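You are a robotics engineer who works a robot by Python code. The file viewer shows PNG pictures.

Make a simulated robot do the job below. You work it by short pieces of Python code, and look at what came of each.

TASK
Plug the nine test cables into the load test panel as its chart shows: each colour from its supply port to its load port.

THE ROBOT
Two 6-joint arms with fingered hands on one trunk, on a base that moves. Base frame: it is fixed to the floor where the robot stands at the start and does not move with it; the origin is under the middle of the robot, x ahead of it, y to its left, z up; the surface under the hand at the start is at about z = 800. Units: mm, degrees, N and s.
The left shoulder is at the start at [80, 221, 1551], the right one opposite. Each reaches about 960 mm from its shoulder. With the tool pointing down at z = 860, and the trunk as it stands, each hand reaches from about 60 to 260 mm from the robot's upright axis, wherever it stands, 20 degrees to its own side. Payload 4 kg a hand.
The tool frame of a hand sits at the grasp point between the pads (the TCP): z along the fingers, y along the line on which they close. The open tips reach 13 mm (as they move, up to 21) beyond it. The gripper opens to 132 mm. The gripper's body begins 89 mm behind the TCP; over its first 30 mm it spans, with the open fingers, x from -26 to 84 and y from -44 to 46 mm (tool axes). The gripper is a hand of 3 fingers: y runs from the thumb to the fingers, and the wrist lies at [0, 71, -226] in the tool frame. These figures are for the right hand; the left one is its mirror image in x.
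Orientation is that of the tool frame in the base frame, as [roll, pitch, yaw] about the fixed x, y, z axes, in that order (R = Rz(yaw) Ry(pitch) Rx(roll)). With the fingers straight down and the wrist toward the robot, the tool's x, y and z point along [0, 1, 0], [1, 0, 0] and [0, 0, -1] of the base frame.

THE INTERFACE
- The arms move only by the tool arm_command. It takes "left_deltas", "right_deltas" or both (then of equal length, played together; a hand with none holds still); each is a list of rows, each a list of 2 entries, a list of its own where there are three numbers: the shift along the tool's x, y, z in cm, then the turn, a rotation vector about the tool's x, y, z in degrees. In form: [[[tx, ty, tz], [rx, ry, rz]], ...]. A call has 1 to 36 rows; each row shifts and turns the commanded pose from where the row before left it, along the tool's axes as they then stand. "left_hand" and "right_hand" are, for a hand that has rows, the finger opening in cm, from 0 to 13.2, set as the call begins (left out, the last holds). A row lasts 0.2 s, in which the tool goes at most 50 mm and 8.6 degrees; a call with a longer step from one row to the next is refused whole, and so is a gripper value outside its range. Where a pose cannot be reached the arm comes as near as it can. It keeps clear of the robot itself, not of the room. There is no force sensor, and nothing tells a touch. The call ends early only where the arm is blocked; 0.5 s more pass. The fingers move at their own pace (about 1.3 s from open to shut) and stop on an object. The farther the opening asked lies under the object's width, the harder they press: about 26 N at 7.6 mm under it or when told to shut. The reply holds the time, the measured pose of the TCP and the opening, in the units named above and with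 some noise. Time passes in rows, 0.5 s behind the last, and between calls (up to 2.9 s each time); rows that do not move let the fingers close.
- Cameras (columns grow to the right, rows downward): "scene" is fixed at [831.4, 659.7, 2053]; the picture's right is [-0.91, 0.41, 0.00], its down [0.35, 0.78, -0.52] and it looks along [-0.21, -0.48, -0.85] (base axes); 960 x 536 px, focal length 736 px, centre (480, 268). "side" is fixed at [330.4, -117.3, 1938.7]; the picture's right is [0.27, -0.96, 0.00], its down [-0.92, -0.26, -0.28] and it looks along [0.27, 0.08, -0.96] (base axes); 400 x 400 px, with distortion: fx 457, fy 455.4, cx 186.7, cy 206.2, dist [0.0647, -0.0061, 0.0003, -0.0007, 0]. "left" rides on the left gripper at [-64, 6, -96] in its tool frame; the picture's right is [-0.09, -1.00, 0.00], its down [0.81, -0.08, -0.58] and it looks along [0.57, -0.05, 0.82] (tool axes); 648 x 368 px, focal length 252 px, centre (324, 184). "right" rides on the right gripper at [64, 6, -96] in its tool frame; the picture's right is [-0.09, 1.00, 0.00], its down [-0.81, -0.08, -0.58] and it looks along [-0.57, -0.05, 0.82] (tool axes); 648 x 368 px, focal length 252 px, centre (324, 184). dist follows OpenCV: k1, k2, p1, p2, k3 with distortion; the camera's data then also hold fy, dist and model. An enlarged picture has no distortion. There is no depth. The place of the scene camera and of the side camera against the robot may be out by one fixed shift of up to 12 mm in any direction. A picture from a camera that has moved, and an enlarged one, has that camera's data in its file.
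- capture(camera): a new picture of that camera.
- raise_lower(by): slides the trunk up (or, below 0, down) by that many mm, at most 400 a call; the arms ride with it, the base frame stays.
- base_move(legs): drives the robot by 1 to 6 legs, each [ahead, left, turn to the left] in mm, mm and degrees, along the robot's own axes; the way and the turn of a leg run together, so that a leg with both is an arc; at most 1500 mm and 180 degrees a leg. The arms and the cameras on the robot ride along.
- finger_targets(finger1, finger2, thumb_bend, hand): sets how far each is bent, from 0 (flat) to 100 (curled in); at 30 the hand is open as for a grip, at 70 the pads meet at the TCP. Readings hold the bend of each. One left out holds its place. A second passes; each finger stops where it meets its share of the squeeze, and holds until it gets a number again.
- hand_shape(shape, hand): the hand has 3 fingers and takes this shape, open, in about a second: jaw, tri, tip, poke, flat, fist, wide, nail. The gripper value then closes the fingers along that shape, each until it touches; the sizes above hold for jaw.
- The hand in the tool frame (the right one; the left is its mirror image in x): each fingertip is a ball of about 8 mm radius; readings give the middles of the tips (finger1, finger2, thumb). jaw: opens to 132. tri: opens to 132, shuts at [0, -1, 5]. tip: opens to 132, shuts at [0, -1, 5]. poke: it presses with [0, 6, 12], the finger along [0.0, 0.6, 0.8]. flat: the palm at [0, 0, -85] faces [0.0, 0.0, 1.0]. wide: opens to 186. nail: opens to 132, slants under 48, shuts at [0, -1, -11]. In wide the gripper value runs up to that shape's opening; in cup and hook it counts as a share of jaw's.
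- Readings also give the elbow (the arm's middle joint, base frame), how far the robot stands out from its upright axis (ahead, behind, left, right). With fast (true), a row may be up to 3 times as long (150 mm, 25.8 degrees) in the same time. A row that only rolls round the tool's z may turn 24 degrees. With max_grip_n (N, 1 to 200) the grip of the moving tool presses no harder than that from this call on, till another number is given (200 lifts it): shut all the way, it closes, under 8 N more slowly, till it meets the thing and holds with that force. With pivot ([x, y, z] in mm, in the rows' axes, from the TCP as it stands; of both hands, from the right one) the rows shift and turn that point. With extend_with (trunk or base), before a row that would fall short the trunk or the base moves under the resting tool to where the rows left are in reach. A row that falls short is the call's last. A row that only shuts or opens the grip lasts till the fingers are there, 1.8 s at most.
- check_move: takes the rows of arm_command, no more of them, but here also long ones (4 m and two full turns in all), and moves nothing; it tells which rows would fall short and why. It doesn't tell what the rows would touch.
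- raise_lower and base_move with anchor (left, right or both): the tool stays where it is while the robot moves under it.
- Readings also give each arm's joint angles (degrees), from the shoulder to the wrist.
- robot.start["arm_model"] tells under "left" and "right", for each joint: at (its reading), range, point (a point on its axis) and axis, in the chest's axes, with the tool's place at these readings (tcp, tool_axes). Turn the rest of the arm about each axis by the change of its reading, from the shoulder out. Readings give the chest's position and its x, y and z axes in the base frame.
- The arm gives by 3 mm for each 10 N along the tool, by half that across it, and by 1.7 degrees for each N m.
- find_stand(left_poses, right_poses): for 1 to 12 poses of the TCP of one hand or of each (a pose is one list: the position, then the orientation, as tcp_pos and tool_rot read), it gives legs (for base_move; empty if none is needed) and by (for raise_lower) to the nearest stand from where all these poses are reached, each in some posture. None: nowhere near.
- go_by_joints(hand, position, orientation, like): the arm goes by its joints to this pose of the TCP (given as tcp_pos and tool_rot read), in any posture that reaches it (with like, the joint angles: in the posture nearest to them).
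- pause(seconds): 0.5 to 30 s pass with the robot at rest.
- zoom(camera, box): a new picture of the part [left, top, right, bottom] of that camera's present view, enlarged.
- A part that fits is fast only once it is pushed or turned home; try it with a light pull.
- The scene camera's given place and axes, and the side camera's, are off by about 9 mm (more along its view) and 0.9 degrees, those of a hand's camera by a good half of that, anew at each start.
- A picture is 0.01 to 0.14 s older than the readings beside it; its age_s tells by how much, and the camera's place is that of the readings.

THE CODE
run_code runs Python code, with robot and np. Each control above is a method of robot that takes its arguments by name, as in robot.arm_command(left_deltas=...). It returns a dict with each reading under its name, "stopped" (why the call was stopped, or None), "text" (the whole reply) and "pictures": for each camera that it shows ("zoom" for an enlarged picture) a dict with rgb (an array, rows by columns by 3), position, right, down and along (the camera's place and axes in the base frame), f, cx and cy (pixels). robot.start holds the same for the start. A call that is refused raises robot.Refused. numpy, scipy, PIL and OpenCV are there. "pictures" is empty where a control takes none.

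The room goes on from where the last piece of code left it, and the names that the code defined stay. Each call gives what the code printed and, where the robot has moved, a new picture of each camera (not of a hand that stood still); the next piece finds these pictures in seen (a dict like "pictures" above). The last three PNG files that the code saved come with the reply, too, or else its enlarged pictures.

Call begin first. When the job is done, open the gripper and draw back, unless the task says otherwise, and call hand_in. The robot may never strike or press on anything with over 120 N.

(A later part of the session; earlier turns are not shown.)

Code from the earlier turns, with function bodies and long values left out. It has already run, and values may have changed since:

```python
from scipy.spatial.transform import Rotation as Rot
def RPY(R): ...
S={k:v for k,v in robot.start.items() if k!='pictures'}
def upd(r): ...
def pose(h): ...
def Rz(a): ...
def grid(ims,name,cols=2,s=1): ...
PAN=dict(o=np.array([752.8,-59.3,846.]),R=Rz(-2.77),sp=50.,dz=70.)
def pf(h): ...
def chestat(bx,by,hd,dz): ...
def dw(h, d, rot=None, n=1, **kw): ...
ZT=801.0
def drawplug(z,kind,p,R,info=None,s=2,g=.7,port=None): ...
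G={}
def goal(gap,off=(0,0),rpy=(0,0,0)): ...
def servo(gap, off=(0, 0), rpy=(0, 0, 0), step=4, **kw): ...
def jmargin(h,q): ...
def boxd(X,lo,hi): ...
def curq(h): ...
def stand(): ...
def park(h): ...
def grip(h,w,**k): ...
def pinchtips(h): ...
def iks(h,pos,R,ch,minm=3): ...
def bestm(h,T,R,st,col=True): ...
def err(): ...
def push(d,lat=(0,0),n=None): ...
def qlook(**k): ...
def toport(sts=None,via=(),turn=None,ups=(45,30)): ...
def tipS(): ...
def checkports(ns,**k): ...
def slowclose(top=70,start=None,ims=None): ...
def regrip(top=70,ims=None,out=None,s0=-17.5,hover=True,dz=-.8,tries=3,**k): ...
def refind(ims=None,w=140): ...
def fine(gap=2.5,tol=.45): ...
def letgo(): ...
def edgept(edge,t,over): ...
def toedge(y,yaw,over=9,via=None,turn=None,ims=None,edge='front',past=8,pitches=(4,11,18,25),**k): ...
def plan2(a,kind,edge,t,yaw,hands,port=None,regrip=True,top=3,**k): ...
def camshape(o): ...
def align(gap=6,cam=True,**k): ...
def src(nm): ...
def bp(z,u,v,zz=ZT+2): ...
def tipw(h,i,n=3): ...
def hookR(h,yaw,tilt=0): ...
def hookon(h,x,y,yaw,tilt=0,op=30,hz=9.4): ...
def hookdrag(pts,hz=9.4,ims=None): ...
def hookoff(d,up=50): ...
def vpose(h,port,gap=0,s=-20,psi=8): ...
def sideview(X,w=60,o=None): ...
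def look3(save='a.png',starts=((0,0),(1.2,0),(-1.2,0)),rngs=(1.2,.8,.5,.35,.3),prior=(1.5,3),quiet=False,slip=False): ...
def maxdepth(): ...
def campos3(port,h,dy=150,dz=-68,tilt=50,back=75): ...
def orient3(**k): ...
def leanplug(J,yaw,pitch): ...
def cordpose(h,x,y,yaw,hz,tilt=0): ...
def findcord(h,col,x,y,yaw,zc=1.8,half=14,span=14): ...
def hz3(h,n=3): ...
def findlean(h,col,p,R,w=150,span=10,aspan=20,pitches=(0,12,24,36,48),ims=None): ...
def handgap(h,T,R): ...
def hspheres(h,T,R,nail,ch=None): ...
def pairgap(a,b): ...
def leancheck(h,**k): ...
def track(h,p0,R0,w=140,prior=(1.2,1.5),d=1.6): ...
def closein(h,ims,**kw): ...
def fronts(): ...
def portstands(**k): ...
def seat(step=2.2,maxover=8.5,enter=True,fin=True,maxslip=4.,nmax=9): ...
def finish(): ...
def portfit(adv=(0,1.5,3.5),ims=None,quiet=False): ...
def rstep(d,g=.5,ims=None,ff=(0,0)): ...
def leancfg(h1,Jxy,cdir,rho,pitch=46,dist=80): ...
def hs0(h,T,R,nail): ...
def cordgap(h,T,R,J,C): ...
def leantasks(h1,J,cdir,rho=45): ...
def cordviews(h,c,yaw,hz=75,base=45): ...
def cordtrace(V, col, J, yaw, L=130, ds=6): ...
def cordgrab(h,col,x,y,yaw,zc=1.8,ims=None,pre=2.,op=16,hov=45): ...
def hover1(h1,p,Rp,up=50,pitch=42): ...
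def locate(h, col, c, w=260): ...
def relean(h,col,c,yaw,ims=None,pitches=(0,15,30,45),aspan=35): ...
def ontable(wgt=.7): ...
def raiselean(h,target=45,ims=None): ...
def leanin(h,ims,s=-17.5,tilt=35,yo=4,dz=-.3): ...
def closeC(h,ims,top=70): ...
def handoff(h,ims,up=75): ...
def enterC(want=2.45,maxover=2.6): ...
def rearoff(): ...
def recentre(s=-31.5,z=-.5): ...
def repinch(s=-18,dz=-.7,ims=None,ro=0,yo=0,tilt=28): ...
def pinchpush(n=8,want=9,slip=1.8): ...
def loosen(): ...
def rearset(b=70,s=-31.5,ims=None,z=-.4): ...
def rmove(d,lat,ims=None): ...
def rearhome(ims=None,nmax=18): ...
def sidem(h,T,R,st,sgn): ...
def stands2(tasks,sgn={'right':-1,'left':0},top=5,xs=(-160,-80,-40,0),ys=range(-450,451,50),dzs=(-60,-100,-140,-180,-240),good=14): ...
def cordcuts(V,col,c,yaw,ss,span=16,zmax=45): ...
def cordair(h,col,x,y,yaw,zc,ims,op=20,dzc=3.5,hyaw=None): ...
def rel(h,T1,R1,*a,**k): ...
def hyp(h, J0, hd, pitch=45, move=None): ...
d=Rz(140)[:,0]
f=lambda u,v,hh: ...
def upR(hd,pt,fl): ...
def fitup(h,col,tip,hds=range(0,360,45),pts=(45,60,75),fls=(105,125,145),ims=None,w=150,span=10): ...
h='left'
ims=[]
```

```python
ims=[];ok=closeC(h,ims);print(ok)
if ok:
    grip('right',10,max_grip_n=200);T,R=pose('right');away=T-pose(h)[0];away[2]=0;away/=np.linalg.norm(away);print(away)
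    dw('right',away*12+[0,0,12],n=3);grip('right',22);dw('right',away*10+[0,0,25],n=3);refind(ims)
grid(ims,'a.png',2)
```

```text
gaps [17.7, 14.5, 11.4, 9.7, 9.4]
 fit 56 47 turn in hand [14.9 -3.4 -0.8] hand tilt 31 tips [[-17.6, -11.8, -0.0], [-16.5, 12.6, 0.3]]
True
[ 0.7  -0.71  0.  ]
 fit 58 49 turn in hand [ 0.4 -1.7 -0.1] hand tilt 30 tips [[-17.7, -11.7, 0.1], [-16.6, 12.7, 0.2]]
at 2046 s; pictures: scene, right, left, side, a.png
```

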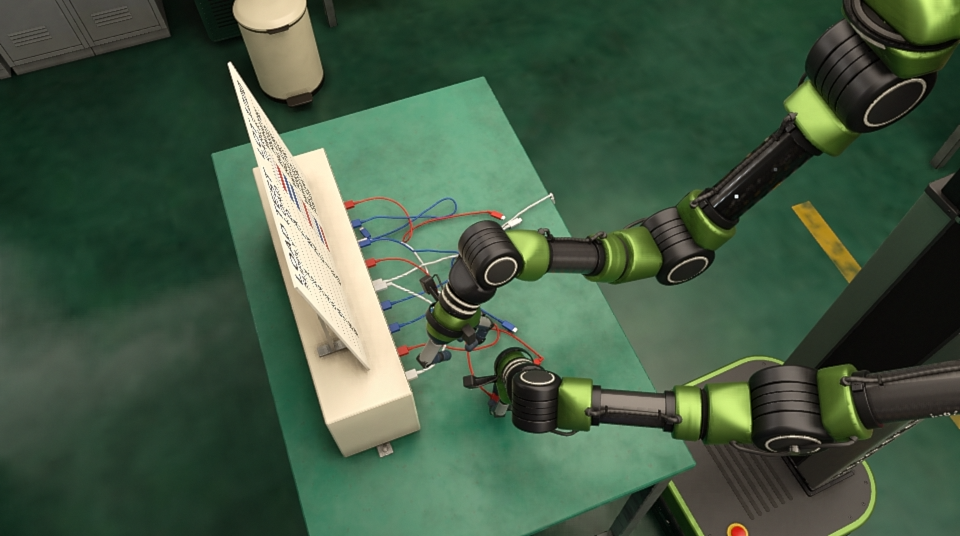

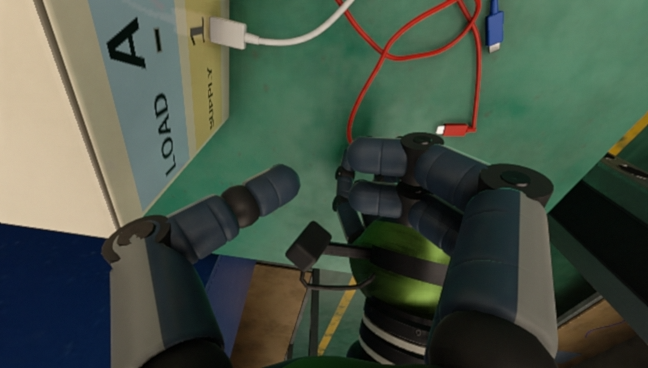

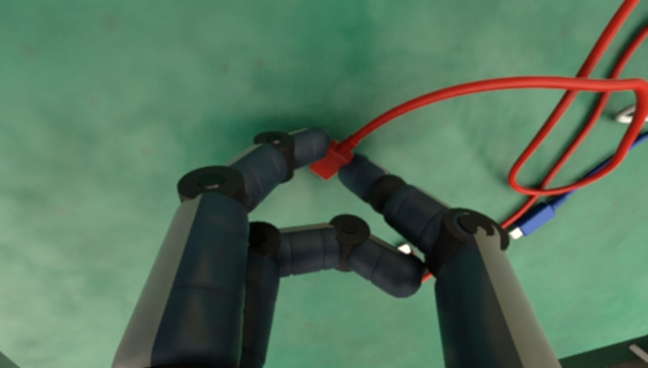

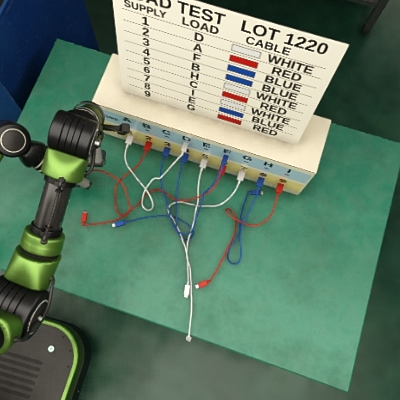

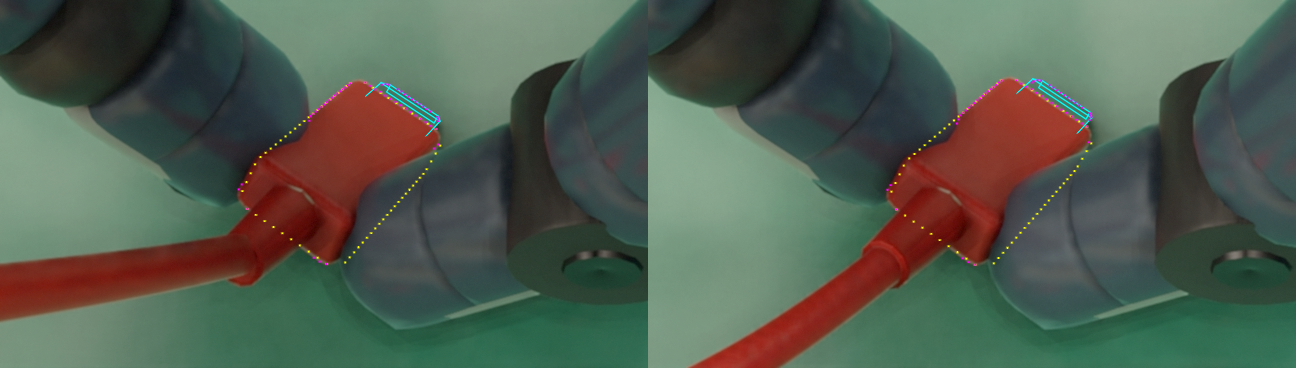

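```python
dw('right',[0,-20,30],n=3);park('right');dw(h,[0,0,75],n=8);ims=[];refind(ims);pf(h);G['port']='A'
print(portstands(top=10,dzs=(-60,-100,-140,-180,-220)));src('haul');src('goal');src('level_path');grid(ims,'a.png',2)
```

```text
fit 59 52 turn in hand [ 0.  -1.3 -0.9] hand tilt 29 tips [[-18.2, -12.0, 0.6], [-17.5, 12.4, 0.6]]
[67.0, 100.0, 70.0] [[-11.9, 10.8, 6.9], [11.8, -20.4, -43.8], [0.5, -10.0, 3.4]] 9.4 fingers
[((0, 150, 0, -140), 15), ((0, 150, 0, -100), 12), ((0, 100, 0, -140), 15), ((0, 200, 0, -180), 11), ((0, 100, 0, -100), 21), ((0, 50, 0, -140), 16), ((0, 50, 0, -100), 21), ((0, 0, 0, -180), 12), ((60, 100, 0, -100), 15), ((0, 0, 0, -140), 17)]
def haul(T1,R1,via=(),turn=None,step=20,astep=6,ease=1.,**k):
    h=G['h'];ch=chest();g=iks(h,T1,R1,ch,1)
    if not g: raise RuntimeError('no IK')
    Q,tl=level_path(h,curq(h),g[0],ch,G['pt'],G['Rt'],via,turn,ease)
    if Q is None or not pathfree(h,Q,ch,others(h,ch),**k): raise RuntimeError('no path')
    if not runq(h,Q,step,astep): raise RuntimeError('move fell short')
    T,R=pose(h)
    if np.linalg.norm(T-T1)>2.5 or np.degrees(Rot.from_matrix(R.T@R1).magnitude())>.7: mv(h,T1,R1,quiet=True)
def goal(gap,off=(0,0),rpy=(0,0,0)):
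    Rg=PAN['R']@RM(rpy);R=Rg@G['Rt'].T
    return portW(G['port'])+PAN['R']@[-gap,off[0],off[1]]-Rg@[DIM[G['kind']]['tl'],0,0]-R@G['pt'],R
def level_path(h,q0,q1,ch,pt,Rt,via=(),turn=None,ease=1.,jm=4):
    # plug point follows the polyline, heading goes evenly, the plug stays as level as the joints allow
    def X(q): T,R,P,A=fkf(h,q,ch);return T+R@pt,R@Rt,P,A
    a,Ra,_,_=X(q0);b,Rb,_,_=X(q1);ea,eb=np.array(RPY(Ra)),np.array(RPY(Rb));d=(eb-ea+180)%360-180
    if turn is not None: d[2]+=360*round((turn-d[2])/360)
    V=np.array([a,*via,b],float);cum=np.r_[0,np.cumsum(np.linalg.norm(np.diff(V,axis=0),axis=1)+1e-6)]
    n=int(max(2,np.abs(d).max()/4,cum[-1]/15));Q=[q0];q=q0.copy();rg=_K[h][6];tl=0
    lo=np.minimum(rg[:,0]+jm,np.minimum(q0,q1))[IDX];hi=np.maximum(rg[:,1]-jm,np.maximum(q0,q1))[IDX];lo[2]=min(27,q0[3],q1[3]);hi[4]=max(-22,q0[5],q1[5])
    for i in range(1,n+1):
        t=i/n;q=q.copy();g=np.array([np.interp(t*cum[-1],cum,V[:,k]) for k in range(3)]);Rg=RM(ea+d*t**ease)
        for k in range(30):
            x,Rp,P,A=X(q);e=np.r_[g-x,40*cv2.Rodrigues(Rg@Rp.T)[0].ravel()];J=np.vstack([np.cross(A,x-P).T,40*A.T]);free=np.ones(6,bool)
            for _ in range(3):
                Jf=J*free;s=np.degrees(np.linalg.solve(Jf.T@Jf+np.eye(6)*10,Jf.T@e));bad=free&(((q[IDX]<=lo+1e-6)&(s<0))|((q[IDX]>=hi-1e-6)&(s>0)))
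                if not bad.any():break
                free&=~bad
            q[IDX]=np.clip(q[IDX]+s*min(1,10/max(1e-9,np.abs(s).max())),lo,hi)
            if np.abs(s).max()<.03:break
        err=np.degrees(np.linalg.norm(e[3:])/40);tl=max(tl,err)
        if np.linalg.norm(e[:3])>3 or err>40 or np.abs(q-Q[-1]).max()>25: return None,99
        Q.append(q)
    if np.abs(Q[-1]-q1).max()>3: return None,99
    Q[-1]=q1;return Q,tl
at 2059 s; pictures: scene, right, left, side, a.png
```

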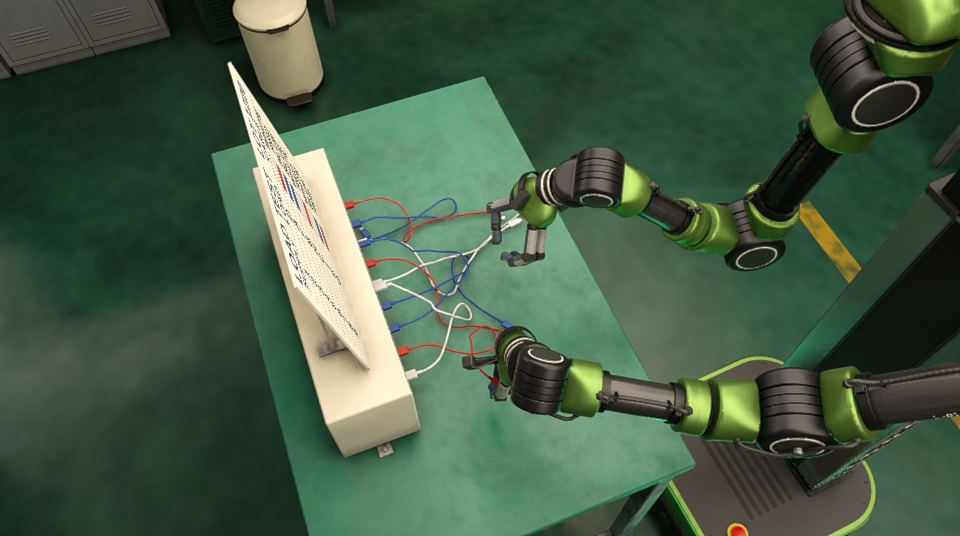

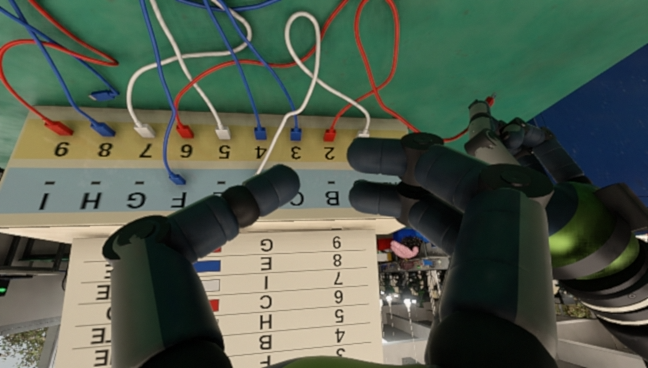

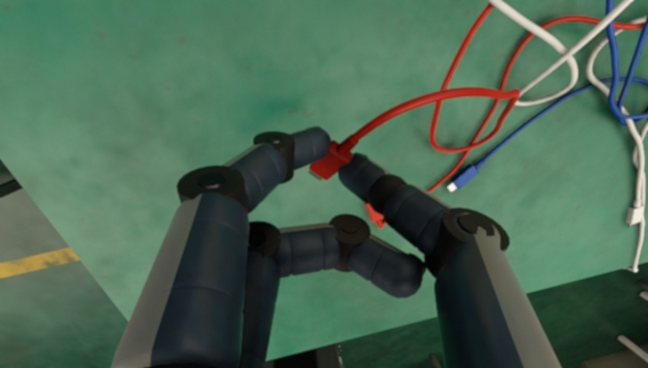

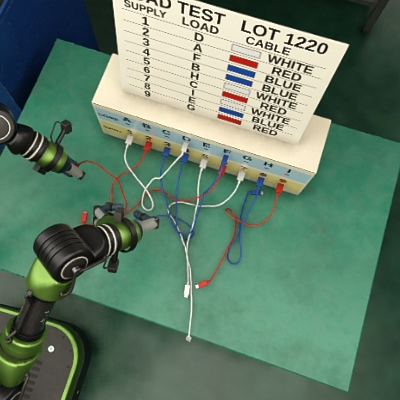

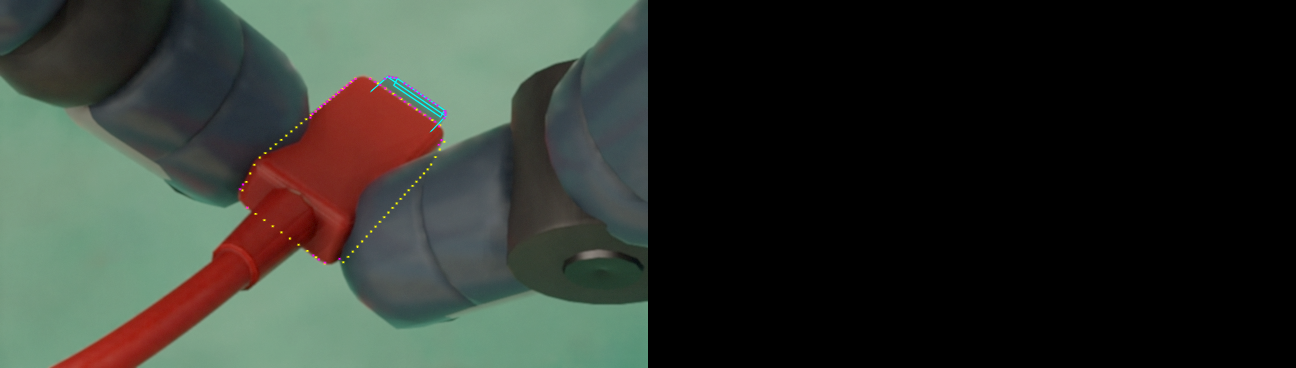

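```python
def driveA(h,x,y,dz,check=True):
    s=stand();T,R=pose(h);q=curq(h);ok=True
    seq=[(s[0],s[1],0,z) for z in np.linspace(s[3],dz,3)]+[(a,b,0,dz) for a,b in zip(np.linspace(s[0],x,6),np.linspace(s[1],y,6))] if dz>s[3] else [(a,b,0,s[3]) for a,b in zip(np.linspace(s[0],x,6),np.linspace(s[1],y,6))]+[(x,y,0,z) for z in np.linspace(s[3],dz,3)]
    ms=[]
    for st in seq:
        ch=chestat(*st);sol=[v for v in iks(h,T,R,ch,0) if np.abs(v-q).max()<40]
        if not sol: ms.append(-1);ok=False;break
        q=min(sol,key=lambda v:np.abs(v-q).max());ms.append(round(jmargin(h,q)))
    print(' margins',ms)
    if not ok or min(ms)<3: return False
    if dz-s[3]>8: upd(robot.raise_lower(by=float(dz-s[3]),anchor='both'))
    d=Rz(-s[2])@[x-s[0],y-s[1],0]
    if np.linalg.norm(d)>8:
        r=upd(robot.base_move(legs=[[float(d[0]),float(d[1]),0]],anchor=h))
        if r['stopped']: print('!!',r['text'][:400])
    if dz-s[3]<-8: upd(robot.raise_lower(by=float(dz-s[3]),anchor='both'))
    print(' stand',stand(),'tool moved',np.round(pose(h)[0]-T,1));return True
print(driveA(h,0,100,-110));ims=[];refind(ims)
```

```text
margins [30, 22, 11, 11, 27, 33, 26, 20, 15]
 stand [   4.5  100.4    0.6 -111.9] tool moved [ 1.   3.3 -1. ]
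True
 fit 57 52 turn in hand [-0.7 -1.3 -0.4] hand tilt 28 tips [[-18.3, -12.1, 0.7], [-17.8, 12.3, 1.1]]
at 2068 s; pictures: scene, right, left, side, 6987_zoom.png
```

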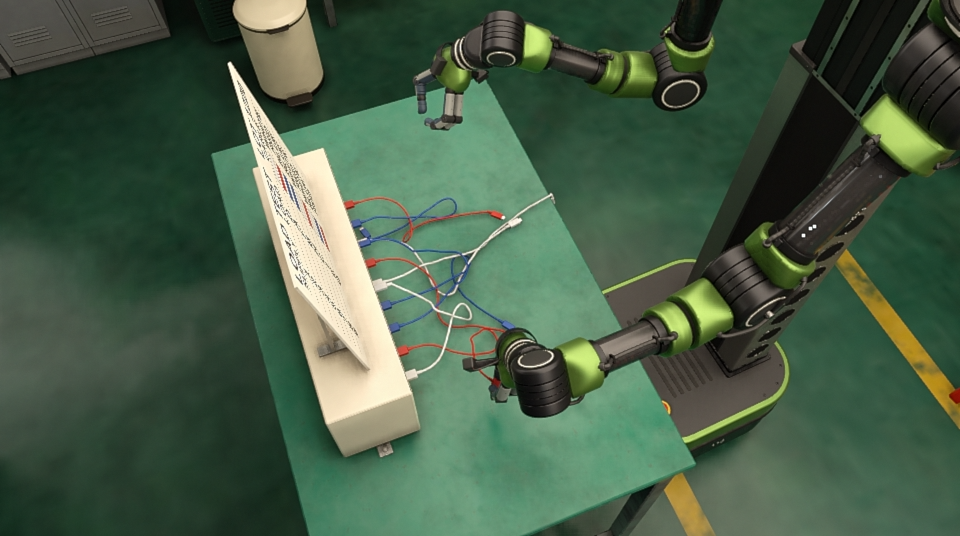

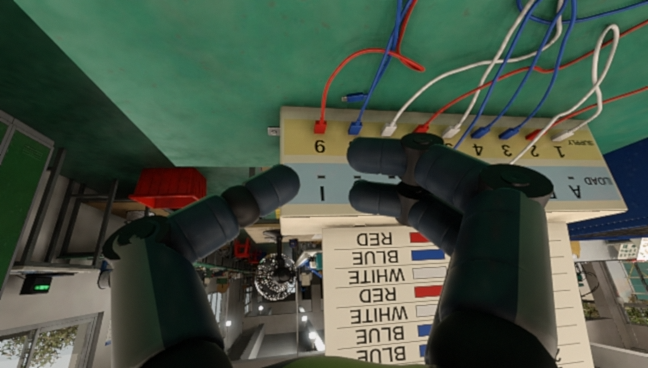

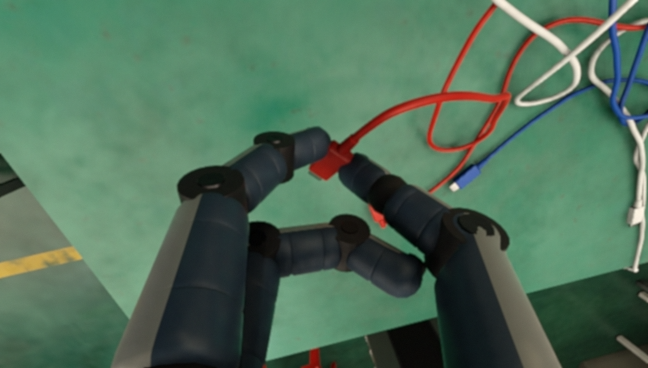

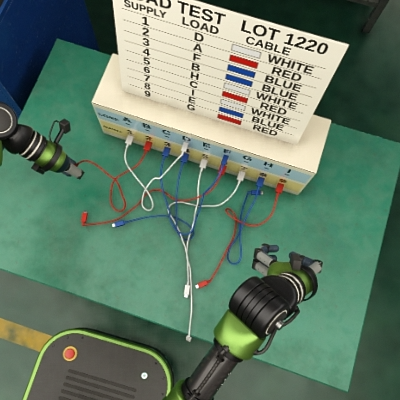

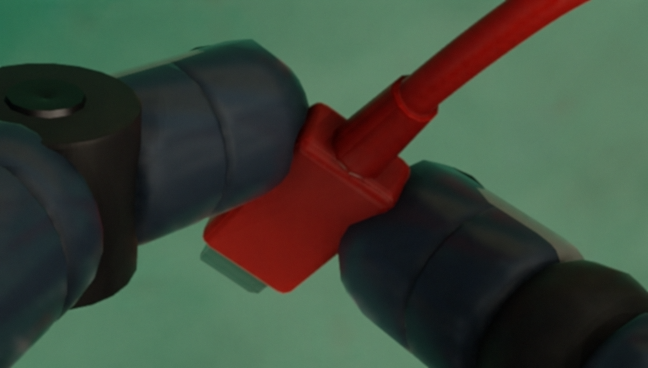

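```python
toport(sts=[tuple(stand())],via=[np.array([620,225,915.])]);align()
```

```text
to stand (np.float64(4.5), np.float64(100.4), np.float64(0.6), np.float64(-111.90000000000009))
 fit 53 49 0.034 shift in hand [ 0.49  0.21 -0.74] [-0.81  0.69  0.28] hand tilt 28
 tips in plug frame [-18.89 -12.28   1.02] [-18.22  12.17   1.75] [67.0, 100.0, 70.0]
[67.0, 100.0, 70.0] [[-11.9, 10.8, 6.9], [11.8, -20.4, -43.8], [0.5, -10.0, 3.4]] 9.3 fingers
 fit 118 68 0.043 shift in hand [-1.24 -0.35  0.94] [1.73 0.87 0.12] 
 tip rel. port (in,left,up) [-41.29  -0.24   3.56] rpy [0.71 1.68 0.04]
 fit 110 97 0.04 shift in hand [-0.19  0.05  0.13] [-1.47 -1.29 -0.1 ] 
 tip rel. port (in,left,up) [-12.63  -0.41  -0.89] rpy [-1.36 -1.05 -0.03]
 fit 109 81 0.046 shift in hand [-0.08 -0.06  0.11] [ 0.17  0.5  -0.02] 
 tip rel. port (in,left,up) [-6.05 -0.64  0.35] rpy [-0.2   0.28 -0.09]
at 2081 s; pictures: scene, right, left, side, a.png
```

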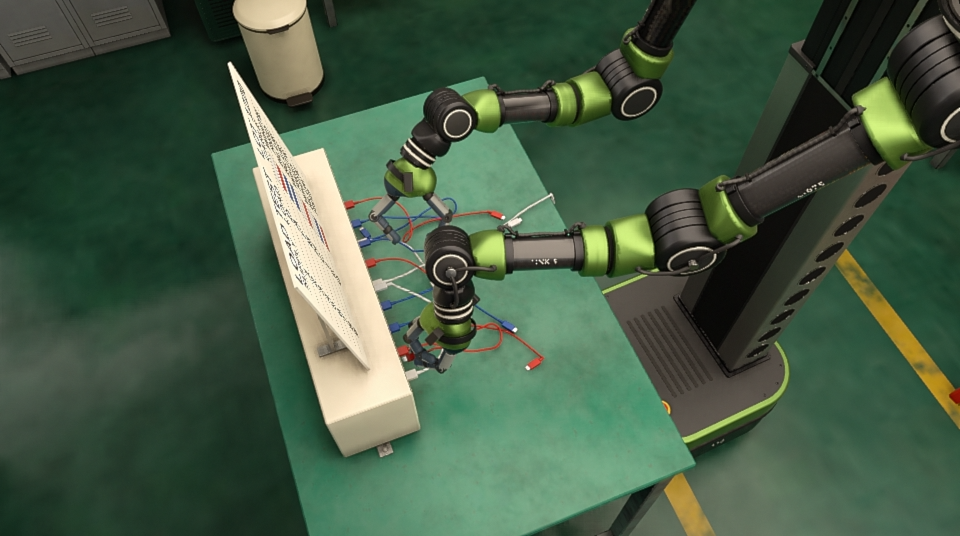

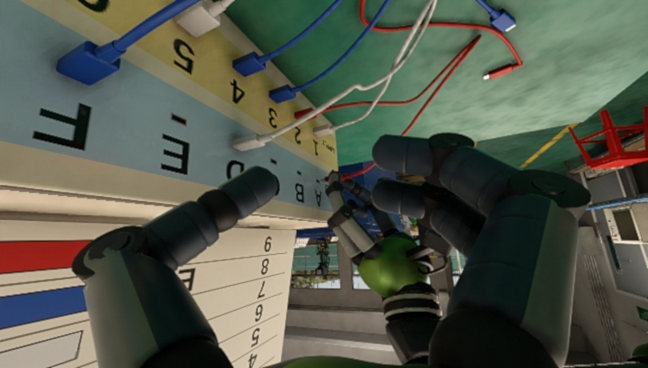

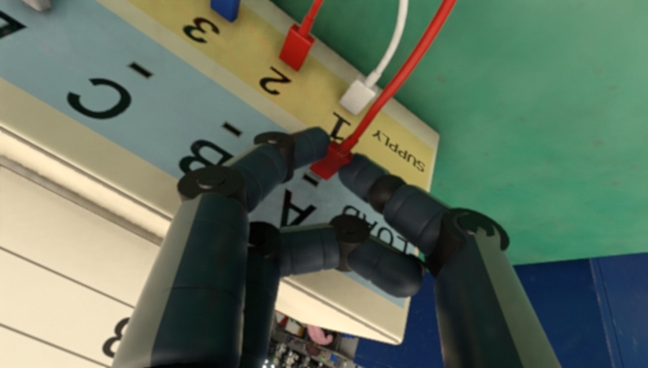

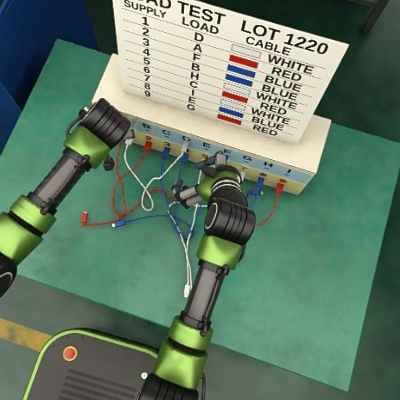

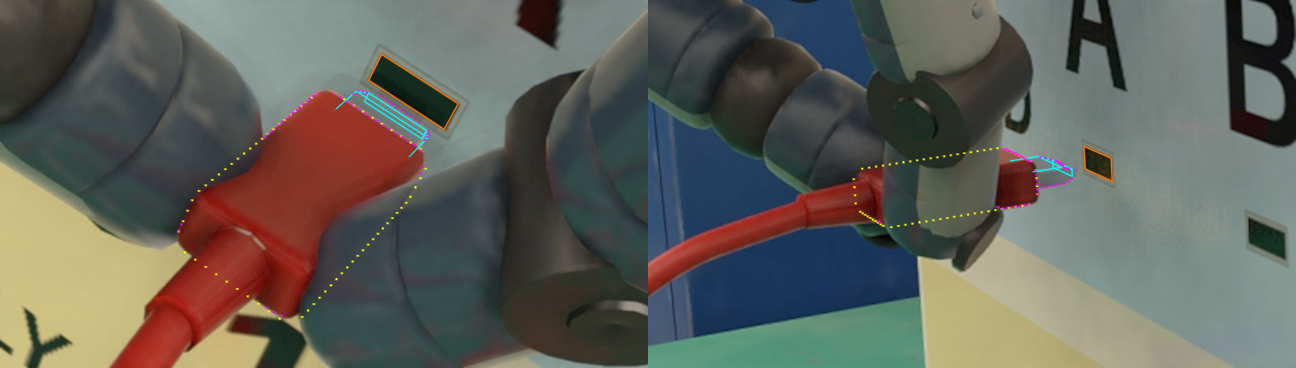

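```python
ok=enterC();print(ok);grid([drawplug(z,'C',G['p'],G['R'],G['inf'],s=1) for z in G['zs']],'a.png',2)
```

```text
fine [-2.03  0.74  0.64] [-0.11 -1.82 -0.27]
 fine [-2.31 -0.11  0.7 ] [-0.02  0.14 -0.12]
 fine [-2.71  0.32 -0.02] [ 0.21 -0.83 -0.09]
 mouth [-0.39  0.29  0.11] [-7.4   1.24 -0.69]
check the mouth
False
at 2085 s; pictures: scene, left, side, a.png
```

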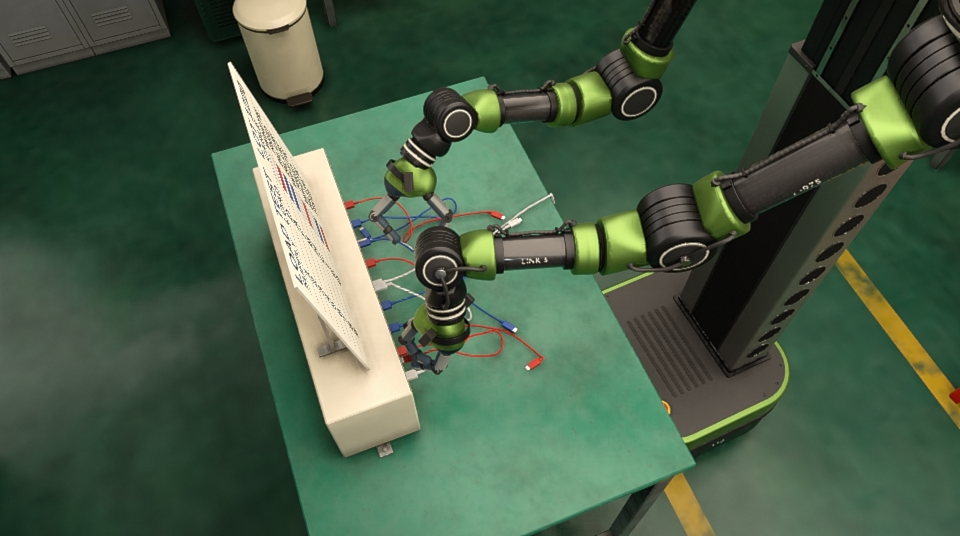

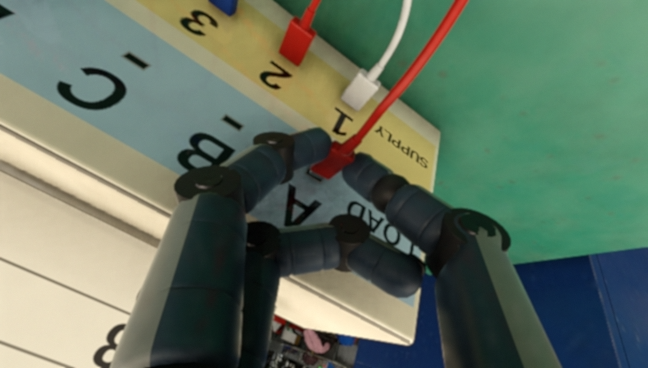

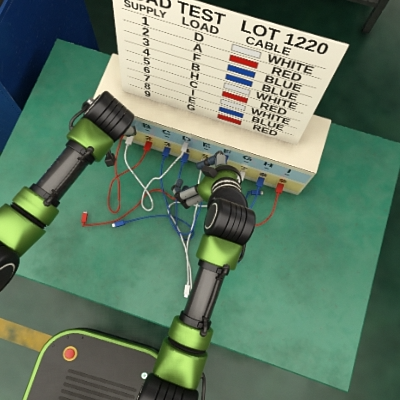

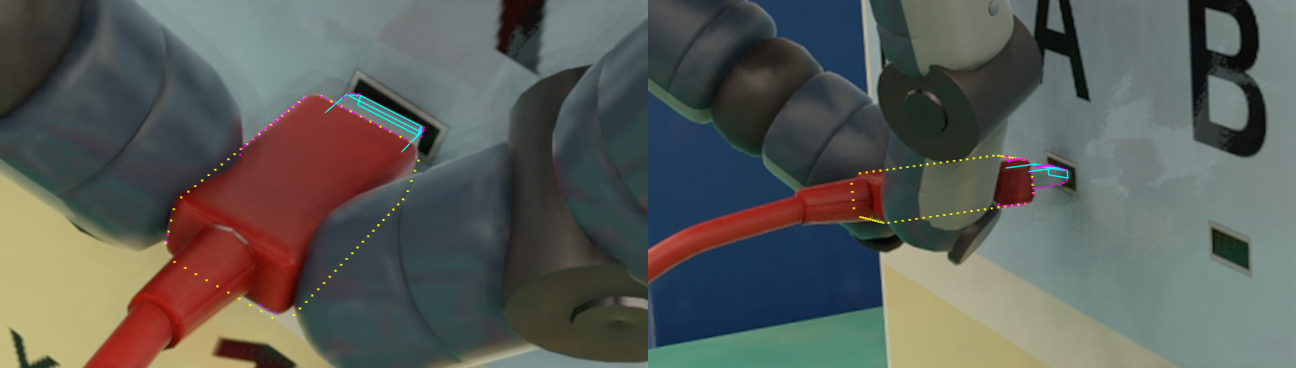

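```python
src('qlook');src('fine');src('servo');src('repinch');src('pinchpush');n=qlook(slip=True);print(n,err(),tipS());pf(h)
T,R=pose(h);X,r,q=hspheres(h,T,R,False);Xp=(X-PAN['o'])@PAN['R'];print(np.round(-Xp[:20,0]-r[:20],1))
grid([drawplug(z,'C',G['p'],G['R'],G['inf'],s=1) for z in G['zs']],'a.png',2)
```

```text
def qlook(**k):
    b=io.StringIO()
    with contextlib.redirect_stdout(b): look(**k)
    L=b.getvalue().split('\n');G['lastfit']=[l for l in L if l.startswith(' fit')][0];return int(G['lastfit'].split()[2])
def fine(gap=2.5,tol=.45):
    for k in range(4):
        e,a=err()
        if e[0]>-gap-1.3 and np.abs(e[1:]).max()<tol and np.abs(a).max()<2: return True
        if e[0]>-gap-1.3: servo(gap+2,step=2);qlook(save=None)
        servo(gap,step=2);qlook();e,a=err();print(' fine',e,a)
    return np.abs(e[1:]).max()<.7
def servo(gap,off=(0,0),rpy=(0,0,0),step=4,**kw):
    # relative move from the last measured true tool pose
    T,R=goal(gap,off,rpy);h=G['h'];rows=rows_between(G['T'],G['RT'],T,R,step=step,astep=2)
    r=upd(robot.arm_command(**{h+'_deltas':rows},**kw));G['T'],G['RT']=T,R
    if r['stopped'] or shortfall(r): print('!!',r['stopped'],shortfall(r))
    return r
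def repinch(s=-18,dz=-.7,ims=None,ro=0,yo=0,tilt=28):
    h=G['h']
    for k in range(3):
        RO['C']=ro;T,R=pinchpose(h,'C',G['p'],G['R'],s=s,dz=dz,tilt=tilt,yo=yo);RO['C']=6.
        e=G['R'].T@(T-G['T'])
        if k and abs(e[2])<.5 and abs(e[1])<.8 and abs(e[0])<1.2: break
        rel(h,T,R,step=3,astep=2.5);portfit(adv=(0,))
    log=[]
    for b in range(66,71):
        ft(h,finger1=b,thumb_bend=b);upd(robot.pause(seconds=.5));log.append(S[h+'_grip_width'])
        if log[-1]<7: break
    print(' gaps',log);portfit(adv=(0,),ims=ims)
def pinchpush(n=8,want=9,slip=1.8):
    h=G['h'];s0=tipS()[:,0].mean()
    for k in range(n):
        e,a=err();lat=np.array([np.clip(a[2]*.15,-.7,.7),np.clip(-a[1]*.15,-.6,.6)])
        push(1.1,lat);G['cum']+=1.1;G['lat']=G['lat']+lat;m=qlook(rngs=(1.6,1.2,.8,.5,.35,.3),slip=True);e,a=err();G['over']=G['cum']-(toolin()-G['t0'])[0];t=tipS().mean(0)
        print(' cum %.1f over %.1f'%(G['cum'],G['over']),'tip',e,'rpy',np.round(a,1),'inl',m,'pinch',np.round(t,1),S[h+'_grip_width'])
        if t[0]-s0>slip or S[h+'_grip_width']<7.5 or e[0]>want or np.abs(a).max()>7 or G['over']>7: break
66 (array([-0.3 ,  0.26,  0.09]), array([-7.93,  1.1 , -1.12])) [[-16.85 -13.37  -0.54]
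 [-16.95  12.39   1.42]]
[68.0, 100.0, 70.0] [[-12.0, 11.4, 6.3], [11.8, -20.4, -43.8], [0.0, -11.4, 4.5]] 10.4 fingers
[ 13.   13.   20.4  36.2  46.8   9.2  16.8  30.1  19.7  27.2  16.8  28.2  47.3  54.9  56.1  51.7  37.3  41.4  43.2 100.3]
at 2085 s; pictures: a.png
```

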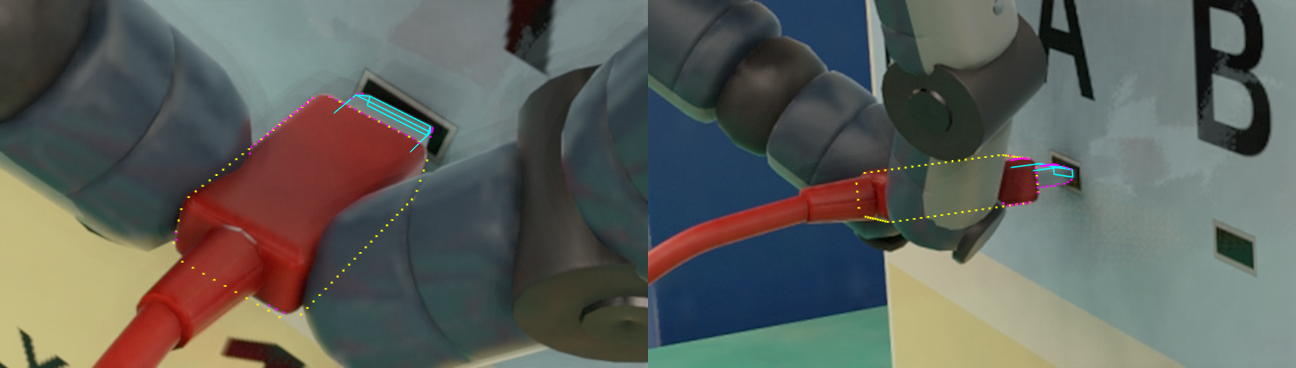

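```python
push(-3,(0,0),n=2);qlook(slip=True);print(err(),tipS())
servo(4,step=2);qlook();print(err(),tipS());pf(h)
ok=enterC();print(ok);grid([drawplug(z,'C',G['p'],G['R'],G['inf'],s=1) for z in G['zs']],'a.png',2)
```

```text
(array([-2.41,  0.18,  1.56]), array([-1.08, -2.61,  1.33])) [[-17.68 -12.23   0.76]
 [-17.01  11.96   0.95]]
(array([-3.43,  1.6 ,  0.43]), array([ 0.55, -0.32,  4.25])) [[-19.4  -11.67  -1.12]
 [-15.89  13.    -0.63]]
[67.0, 100.0, 70.0] [[-12.4, 10.7, 7.9], [11.8, -20.4, -43.8], [0.5, -10.4, 4.8]] 10.6 fingers
 fine [-2.47  0.35  0.79] [ 0.17 -0.83 -0.23]
 fine [-3.56 -0.25 -0.61] [-0.29 -0.5  -0.04]
 fine [-2.09  0.06  0.13] [ 0.22 -0.66  0.14]
 mouth [-0.57  0.21  0.29] [1.3  1.67 1.71]
 cum 2.0 over 0.7 tip [0.33 0.43 0.05] rpy [1.8 3.7 2.5] inl 57 pinch [-16.9  -0.6   0.2] 9.0
 cum 3.2 over 1.5 tip [ 0.57  0.38 -0.07] rpy [1.5 1.5 1.7] inl 58 pinch [-16.7  -0.7  -0. ] 8.9
 cum 4.4 over 2.1 tip [ 0.85  0.51 -0.21] rpy [1.4 1.  1.8] inl 56 pinch [-16.4  -0.8  -0.2] 8.9
 cum 5.6 over 0.4 tip [ 0.95  0.49 -0.19] rpy [-5.2 -1.3 -3.3] inl 48 pinch [-14.1   1.1  -0.4] 8.9
False
at 2096 s; pictures: scene, left, side, a.png
```

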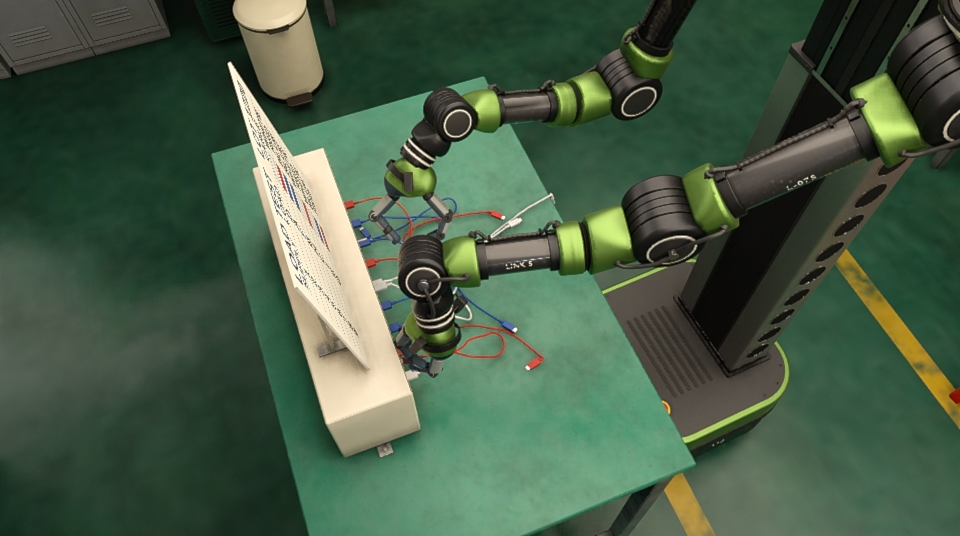

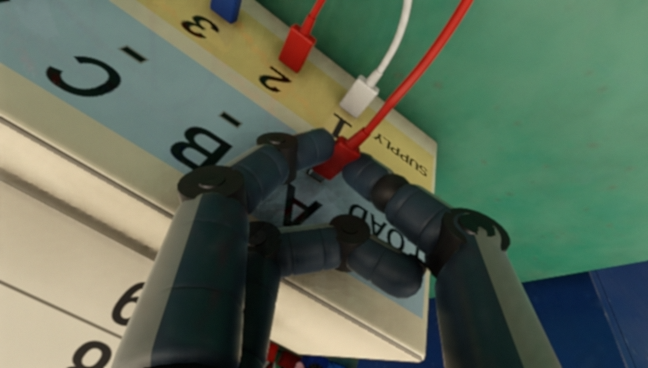

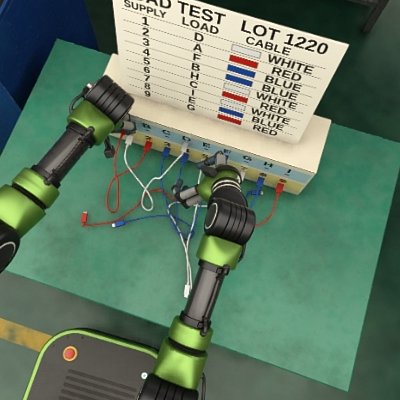

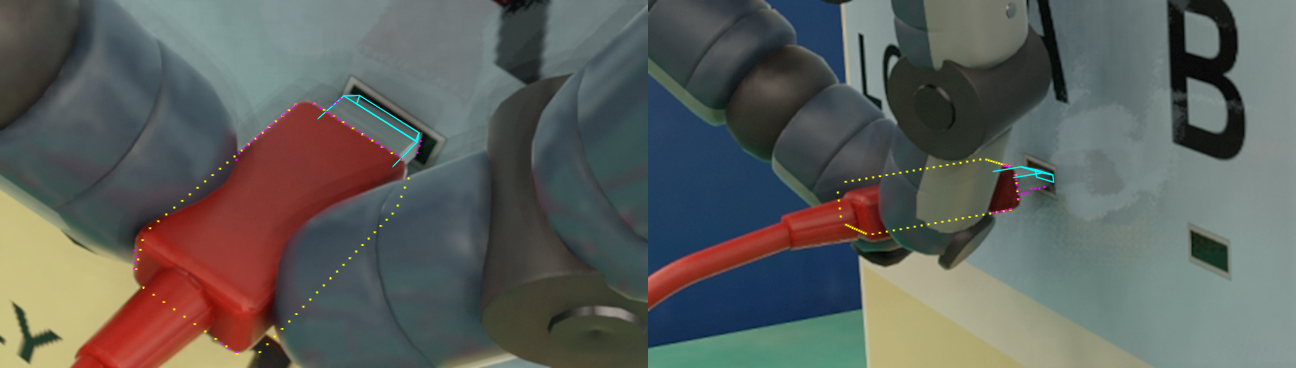

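```python
def panclear(h,T=None,R=None):
    if T is None: T,R=pose(h)
    X,r,q=hspheres(h,T,R,False);Xp=(X-PAN['o'])@PAN['R'];d=np.minimum(boxd(Xp,[0,-256,-45],[140,286,126]),boxd(Xp,[45,-225,126],[160,255,520]))-r;return round(d.min(),1),int(d.argmin())
print(panclear(h));push(-3.5,(0,0),n=3);qlook(slip=True);print(err(),tipS());pf(h)
T,R=goal(-3);print('tilt',np.degrees(np.arctan2(-(G['Rt'].T@[0,0,1])[0]*-1,-(G['Rt'].T@[0,0,1])[2])),panclear(h,T,R),bestm(h,T,R,tuple(stand())))
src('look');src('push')
```

```text
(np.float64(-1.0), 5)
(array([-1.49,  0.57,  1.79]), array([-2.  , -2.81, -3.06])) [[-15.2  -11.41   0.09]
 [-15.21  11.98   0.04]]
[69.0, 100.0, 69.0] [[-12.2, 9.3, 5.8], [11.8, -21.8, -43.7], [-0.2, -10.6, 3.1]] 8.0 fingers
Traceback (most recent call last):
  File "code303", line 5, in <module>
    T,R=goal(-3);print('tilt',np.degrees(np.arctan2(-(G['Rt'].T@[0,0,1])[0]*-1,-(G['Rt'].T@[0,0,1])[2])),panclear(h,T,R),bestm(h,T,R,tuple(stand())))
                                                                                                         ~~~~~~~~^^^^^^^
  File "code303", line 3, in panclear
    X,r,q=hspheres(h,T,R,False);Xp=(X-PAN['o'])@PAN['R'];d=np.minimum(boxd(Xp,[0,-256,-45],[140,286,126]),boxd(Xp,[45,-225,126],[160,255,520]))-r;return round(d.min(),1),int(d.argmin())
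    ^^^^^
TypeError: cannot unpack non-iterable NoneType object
at 2098 s; pictures: scene, left, side, a.png
```

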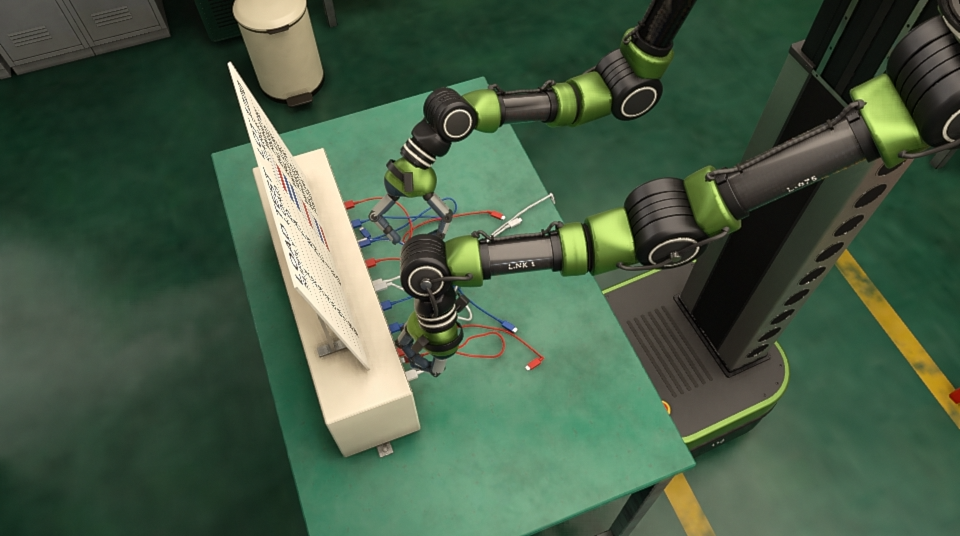

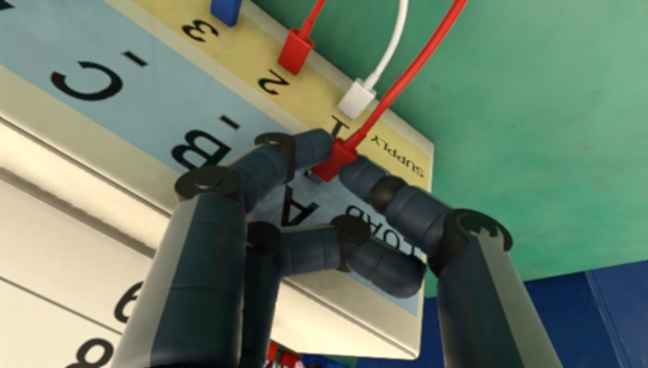

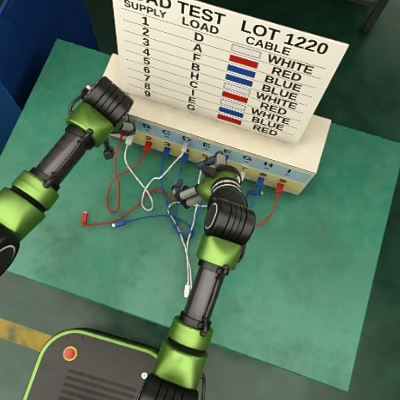

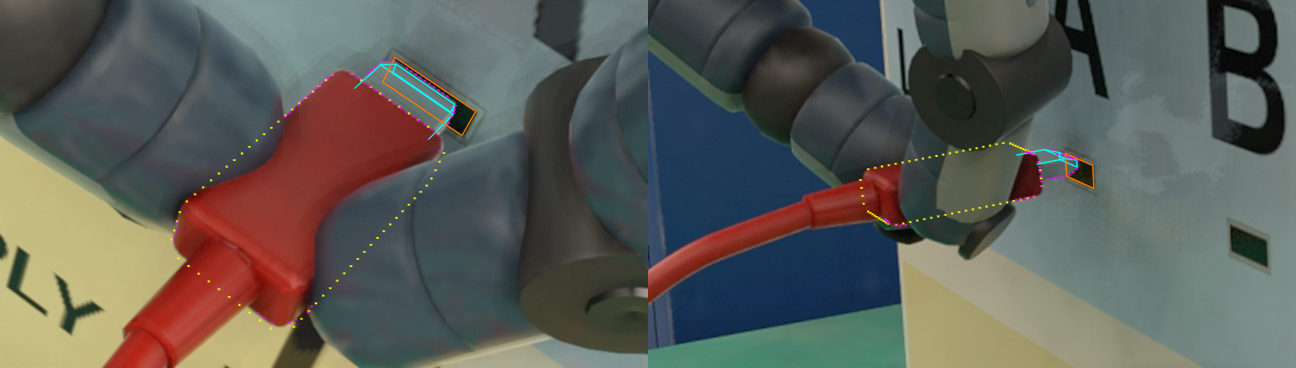

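```python
zt=G['Rt'].T@[0,0,1];print('tool z in plug frame',zt,np.degrees(np.arctan2(zt[0],-zt[2])),panclear(h));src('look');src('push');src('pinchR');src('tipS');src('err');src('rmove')
```

```text
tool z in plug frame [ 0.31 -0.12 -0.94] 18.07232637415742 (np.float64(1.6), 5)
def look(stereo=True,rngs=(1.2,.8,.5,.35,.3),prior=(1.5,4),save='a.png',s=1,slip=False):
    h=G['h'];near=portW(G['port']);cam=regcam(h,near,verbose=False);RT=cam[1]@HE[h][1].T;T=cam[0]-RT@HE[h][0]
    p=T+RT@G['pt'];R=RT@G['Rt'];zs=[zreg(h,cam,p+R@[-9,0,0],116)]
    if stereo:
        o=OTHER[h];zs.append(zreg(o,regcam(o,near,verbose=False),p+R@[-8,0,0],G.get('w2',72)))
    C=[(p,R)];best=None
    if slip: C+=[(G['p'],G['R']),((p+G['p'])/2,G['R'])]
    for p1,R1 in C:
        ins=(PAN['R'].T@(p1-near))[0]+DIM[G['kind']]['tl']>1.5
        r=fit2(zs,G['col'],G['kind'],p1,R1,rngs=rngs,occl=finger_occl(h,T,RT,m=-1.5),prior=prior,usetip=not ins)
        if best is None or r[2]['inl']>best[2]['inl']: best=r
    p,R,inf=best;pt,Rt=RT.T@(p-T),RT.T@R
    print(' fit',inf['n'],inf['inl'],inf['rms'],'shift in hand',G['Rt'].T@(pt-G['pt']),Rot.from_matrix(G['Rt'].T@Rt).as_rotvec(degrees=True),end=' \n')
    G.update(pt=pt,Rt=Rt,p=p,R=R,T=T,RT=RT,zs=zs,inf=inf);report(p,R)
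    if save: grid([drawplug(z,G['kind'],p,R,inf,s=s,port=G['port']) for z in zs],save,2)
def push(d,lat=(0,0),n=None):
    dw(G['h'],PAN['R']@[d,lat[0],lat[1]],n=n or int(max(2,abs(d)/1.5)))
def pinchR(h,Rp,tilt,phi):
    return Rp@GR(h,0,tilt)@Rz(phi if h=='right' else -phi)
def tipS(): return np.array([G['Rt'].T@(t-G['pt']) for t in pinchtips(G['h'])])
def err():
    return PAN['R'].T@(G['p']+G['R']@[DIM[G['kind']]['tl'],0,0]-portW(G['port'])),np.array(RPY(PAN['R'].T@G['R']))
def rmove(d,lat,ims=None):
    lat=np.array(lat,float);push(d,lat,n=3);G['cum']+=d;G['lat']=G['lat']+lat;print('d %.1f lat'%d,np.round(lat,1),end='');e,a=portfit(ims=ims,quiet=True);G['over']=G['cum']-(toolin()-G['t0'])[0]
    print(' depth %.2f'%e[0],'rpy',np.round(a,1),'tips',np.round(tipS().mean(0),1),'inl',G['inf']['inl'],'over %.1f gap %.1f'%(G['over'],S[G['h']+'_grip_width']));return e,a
at 2098 s; pictures: none, as the robot has not moved
```

```python
def tilt(): zt=G['Rt'].T@[0,0,1];return round(np.degrees(np.arctan2(zt[0],-zt[2])),1)
def st(): e,a=err();print(' tip',e,'rpy',np.round(a,1),'tilt',tilt(),'pinch',np.round(tipS().mean(0),1),S[G['h']+'_grip_width'],'clear',panclear(G['h']))
def aboutpinch(ang,d=(0,0,0)):
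    h=G['h'];c=G['T']+G['RT']@np.mean(pinchtips(h),0);Q=Rot.from_rotvec(-ang*PAN['R'][:,1],degrees=True).as_matrix()
    rel(h,c+Q@(G['T']-c)+PAN['R']@np.array(d,float),Q@G['RT'],step=4,astep=1.5)
servo(2.,off=(-.1,0),rpy=(0,-5,0),step=2);qlook(slip=True);st()
servo(1.,off=(-.1,0),rpy=(0,-5,0),step=2);qlook(slip=True);st()
```

```text
tip [-1.97 -0.48 -0.07] rpy [-1.2 -6.5 -1.3] tilt 16.6 pinch [-15.2  -0.1   0.5] 8.0 clear (np.float64(3.5), 5)
 tip [-0.83 -0.21  0.19] rpy [ -6.  -12.4   2.7] tilt 9.0 pinch [-15.   -0.3   1.7] 9.2 clear (np.float64(2.7), 5)
at 2100 s; pictures: scene, left, side, a.png
```

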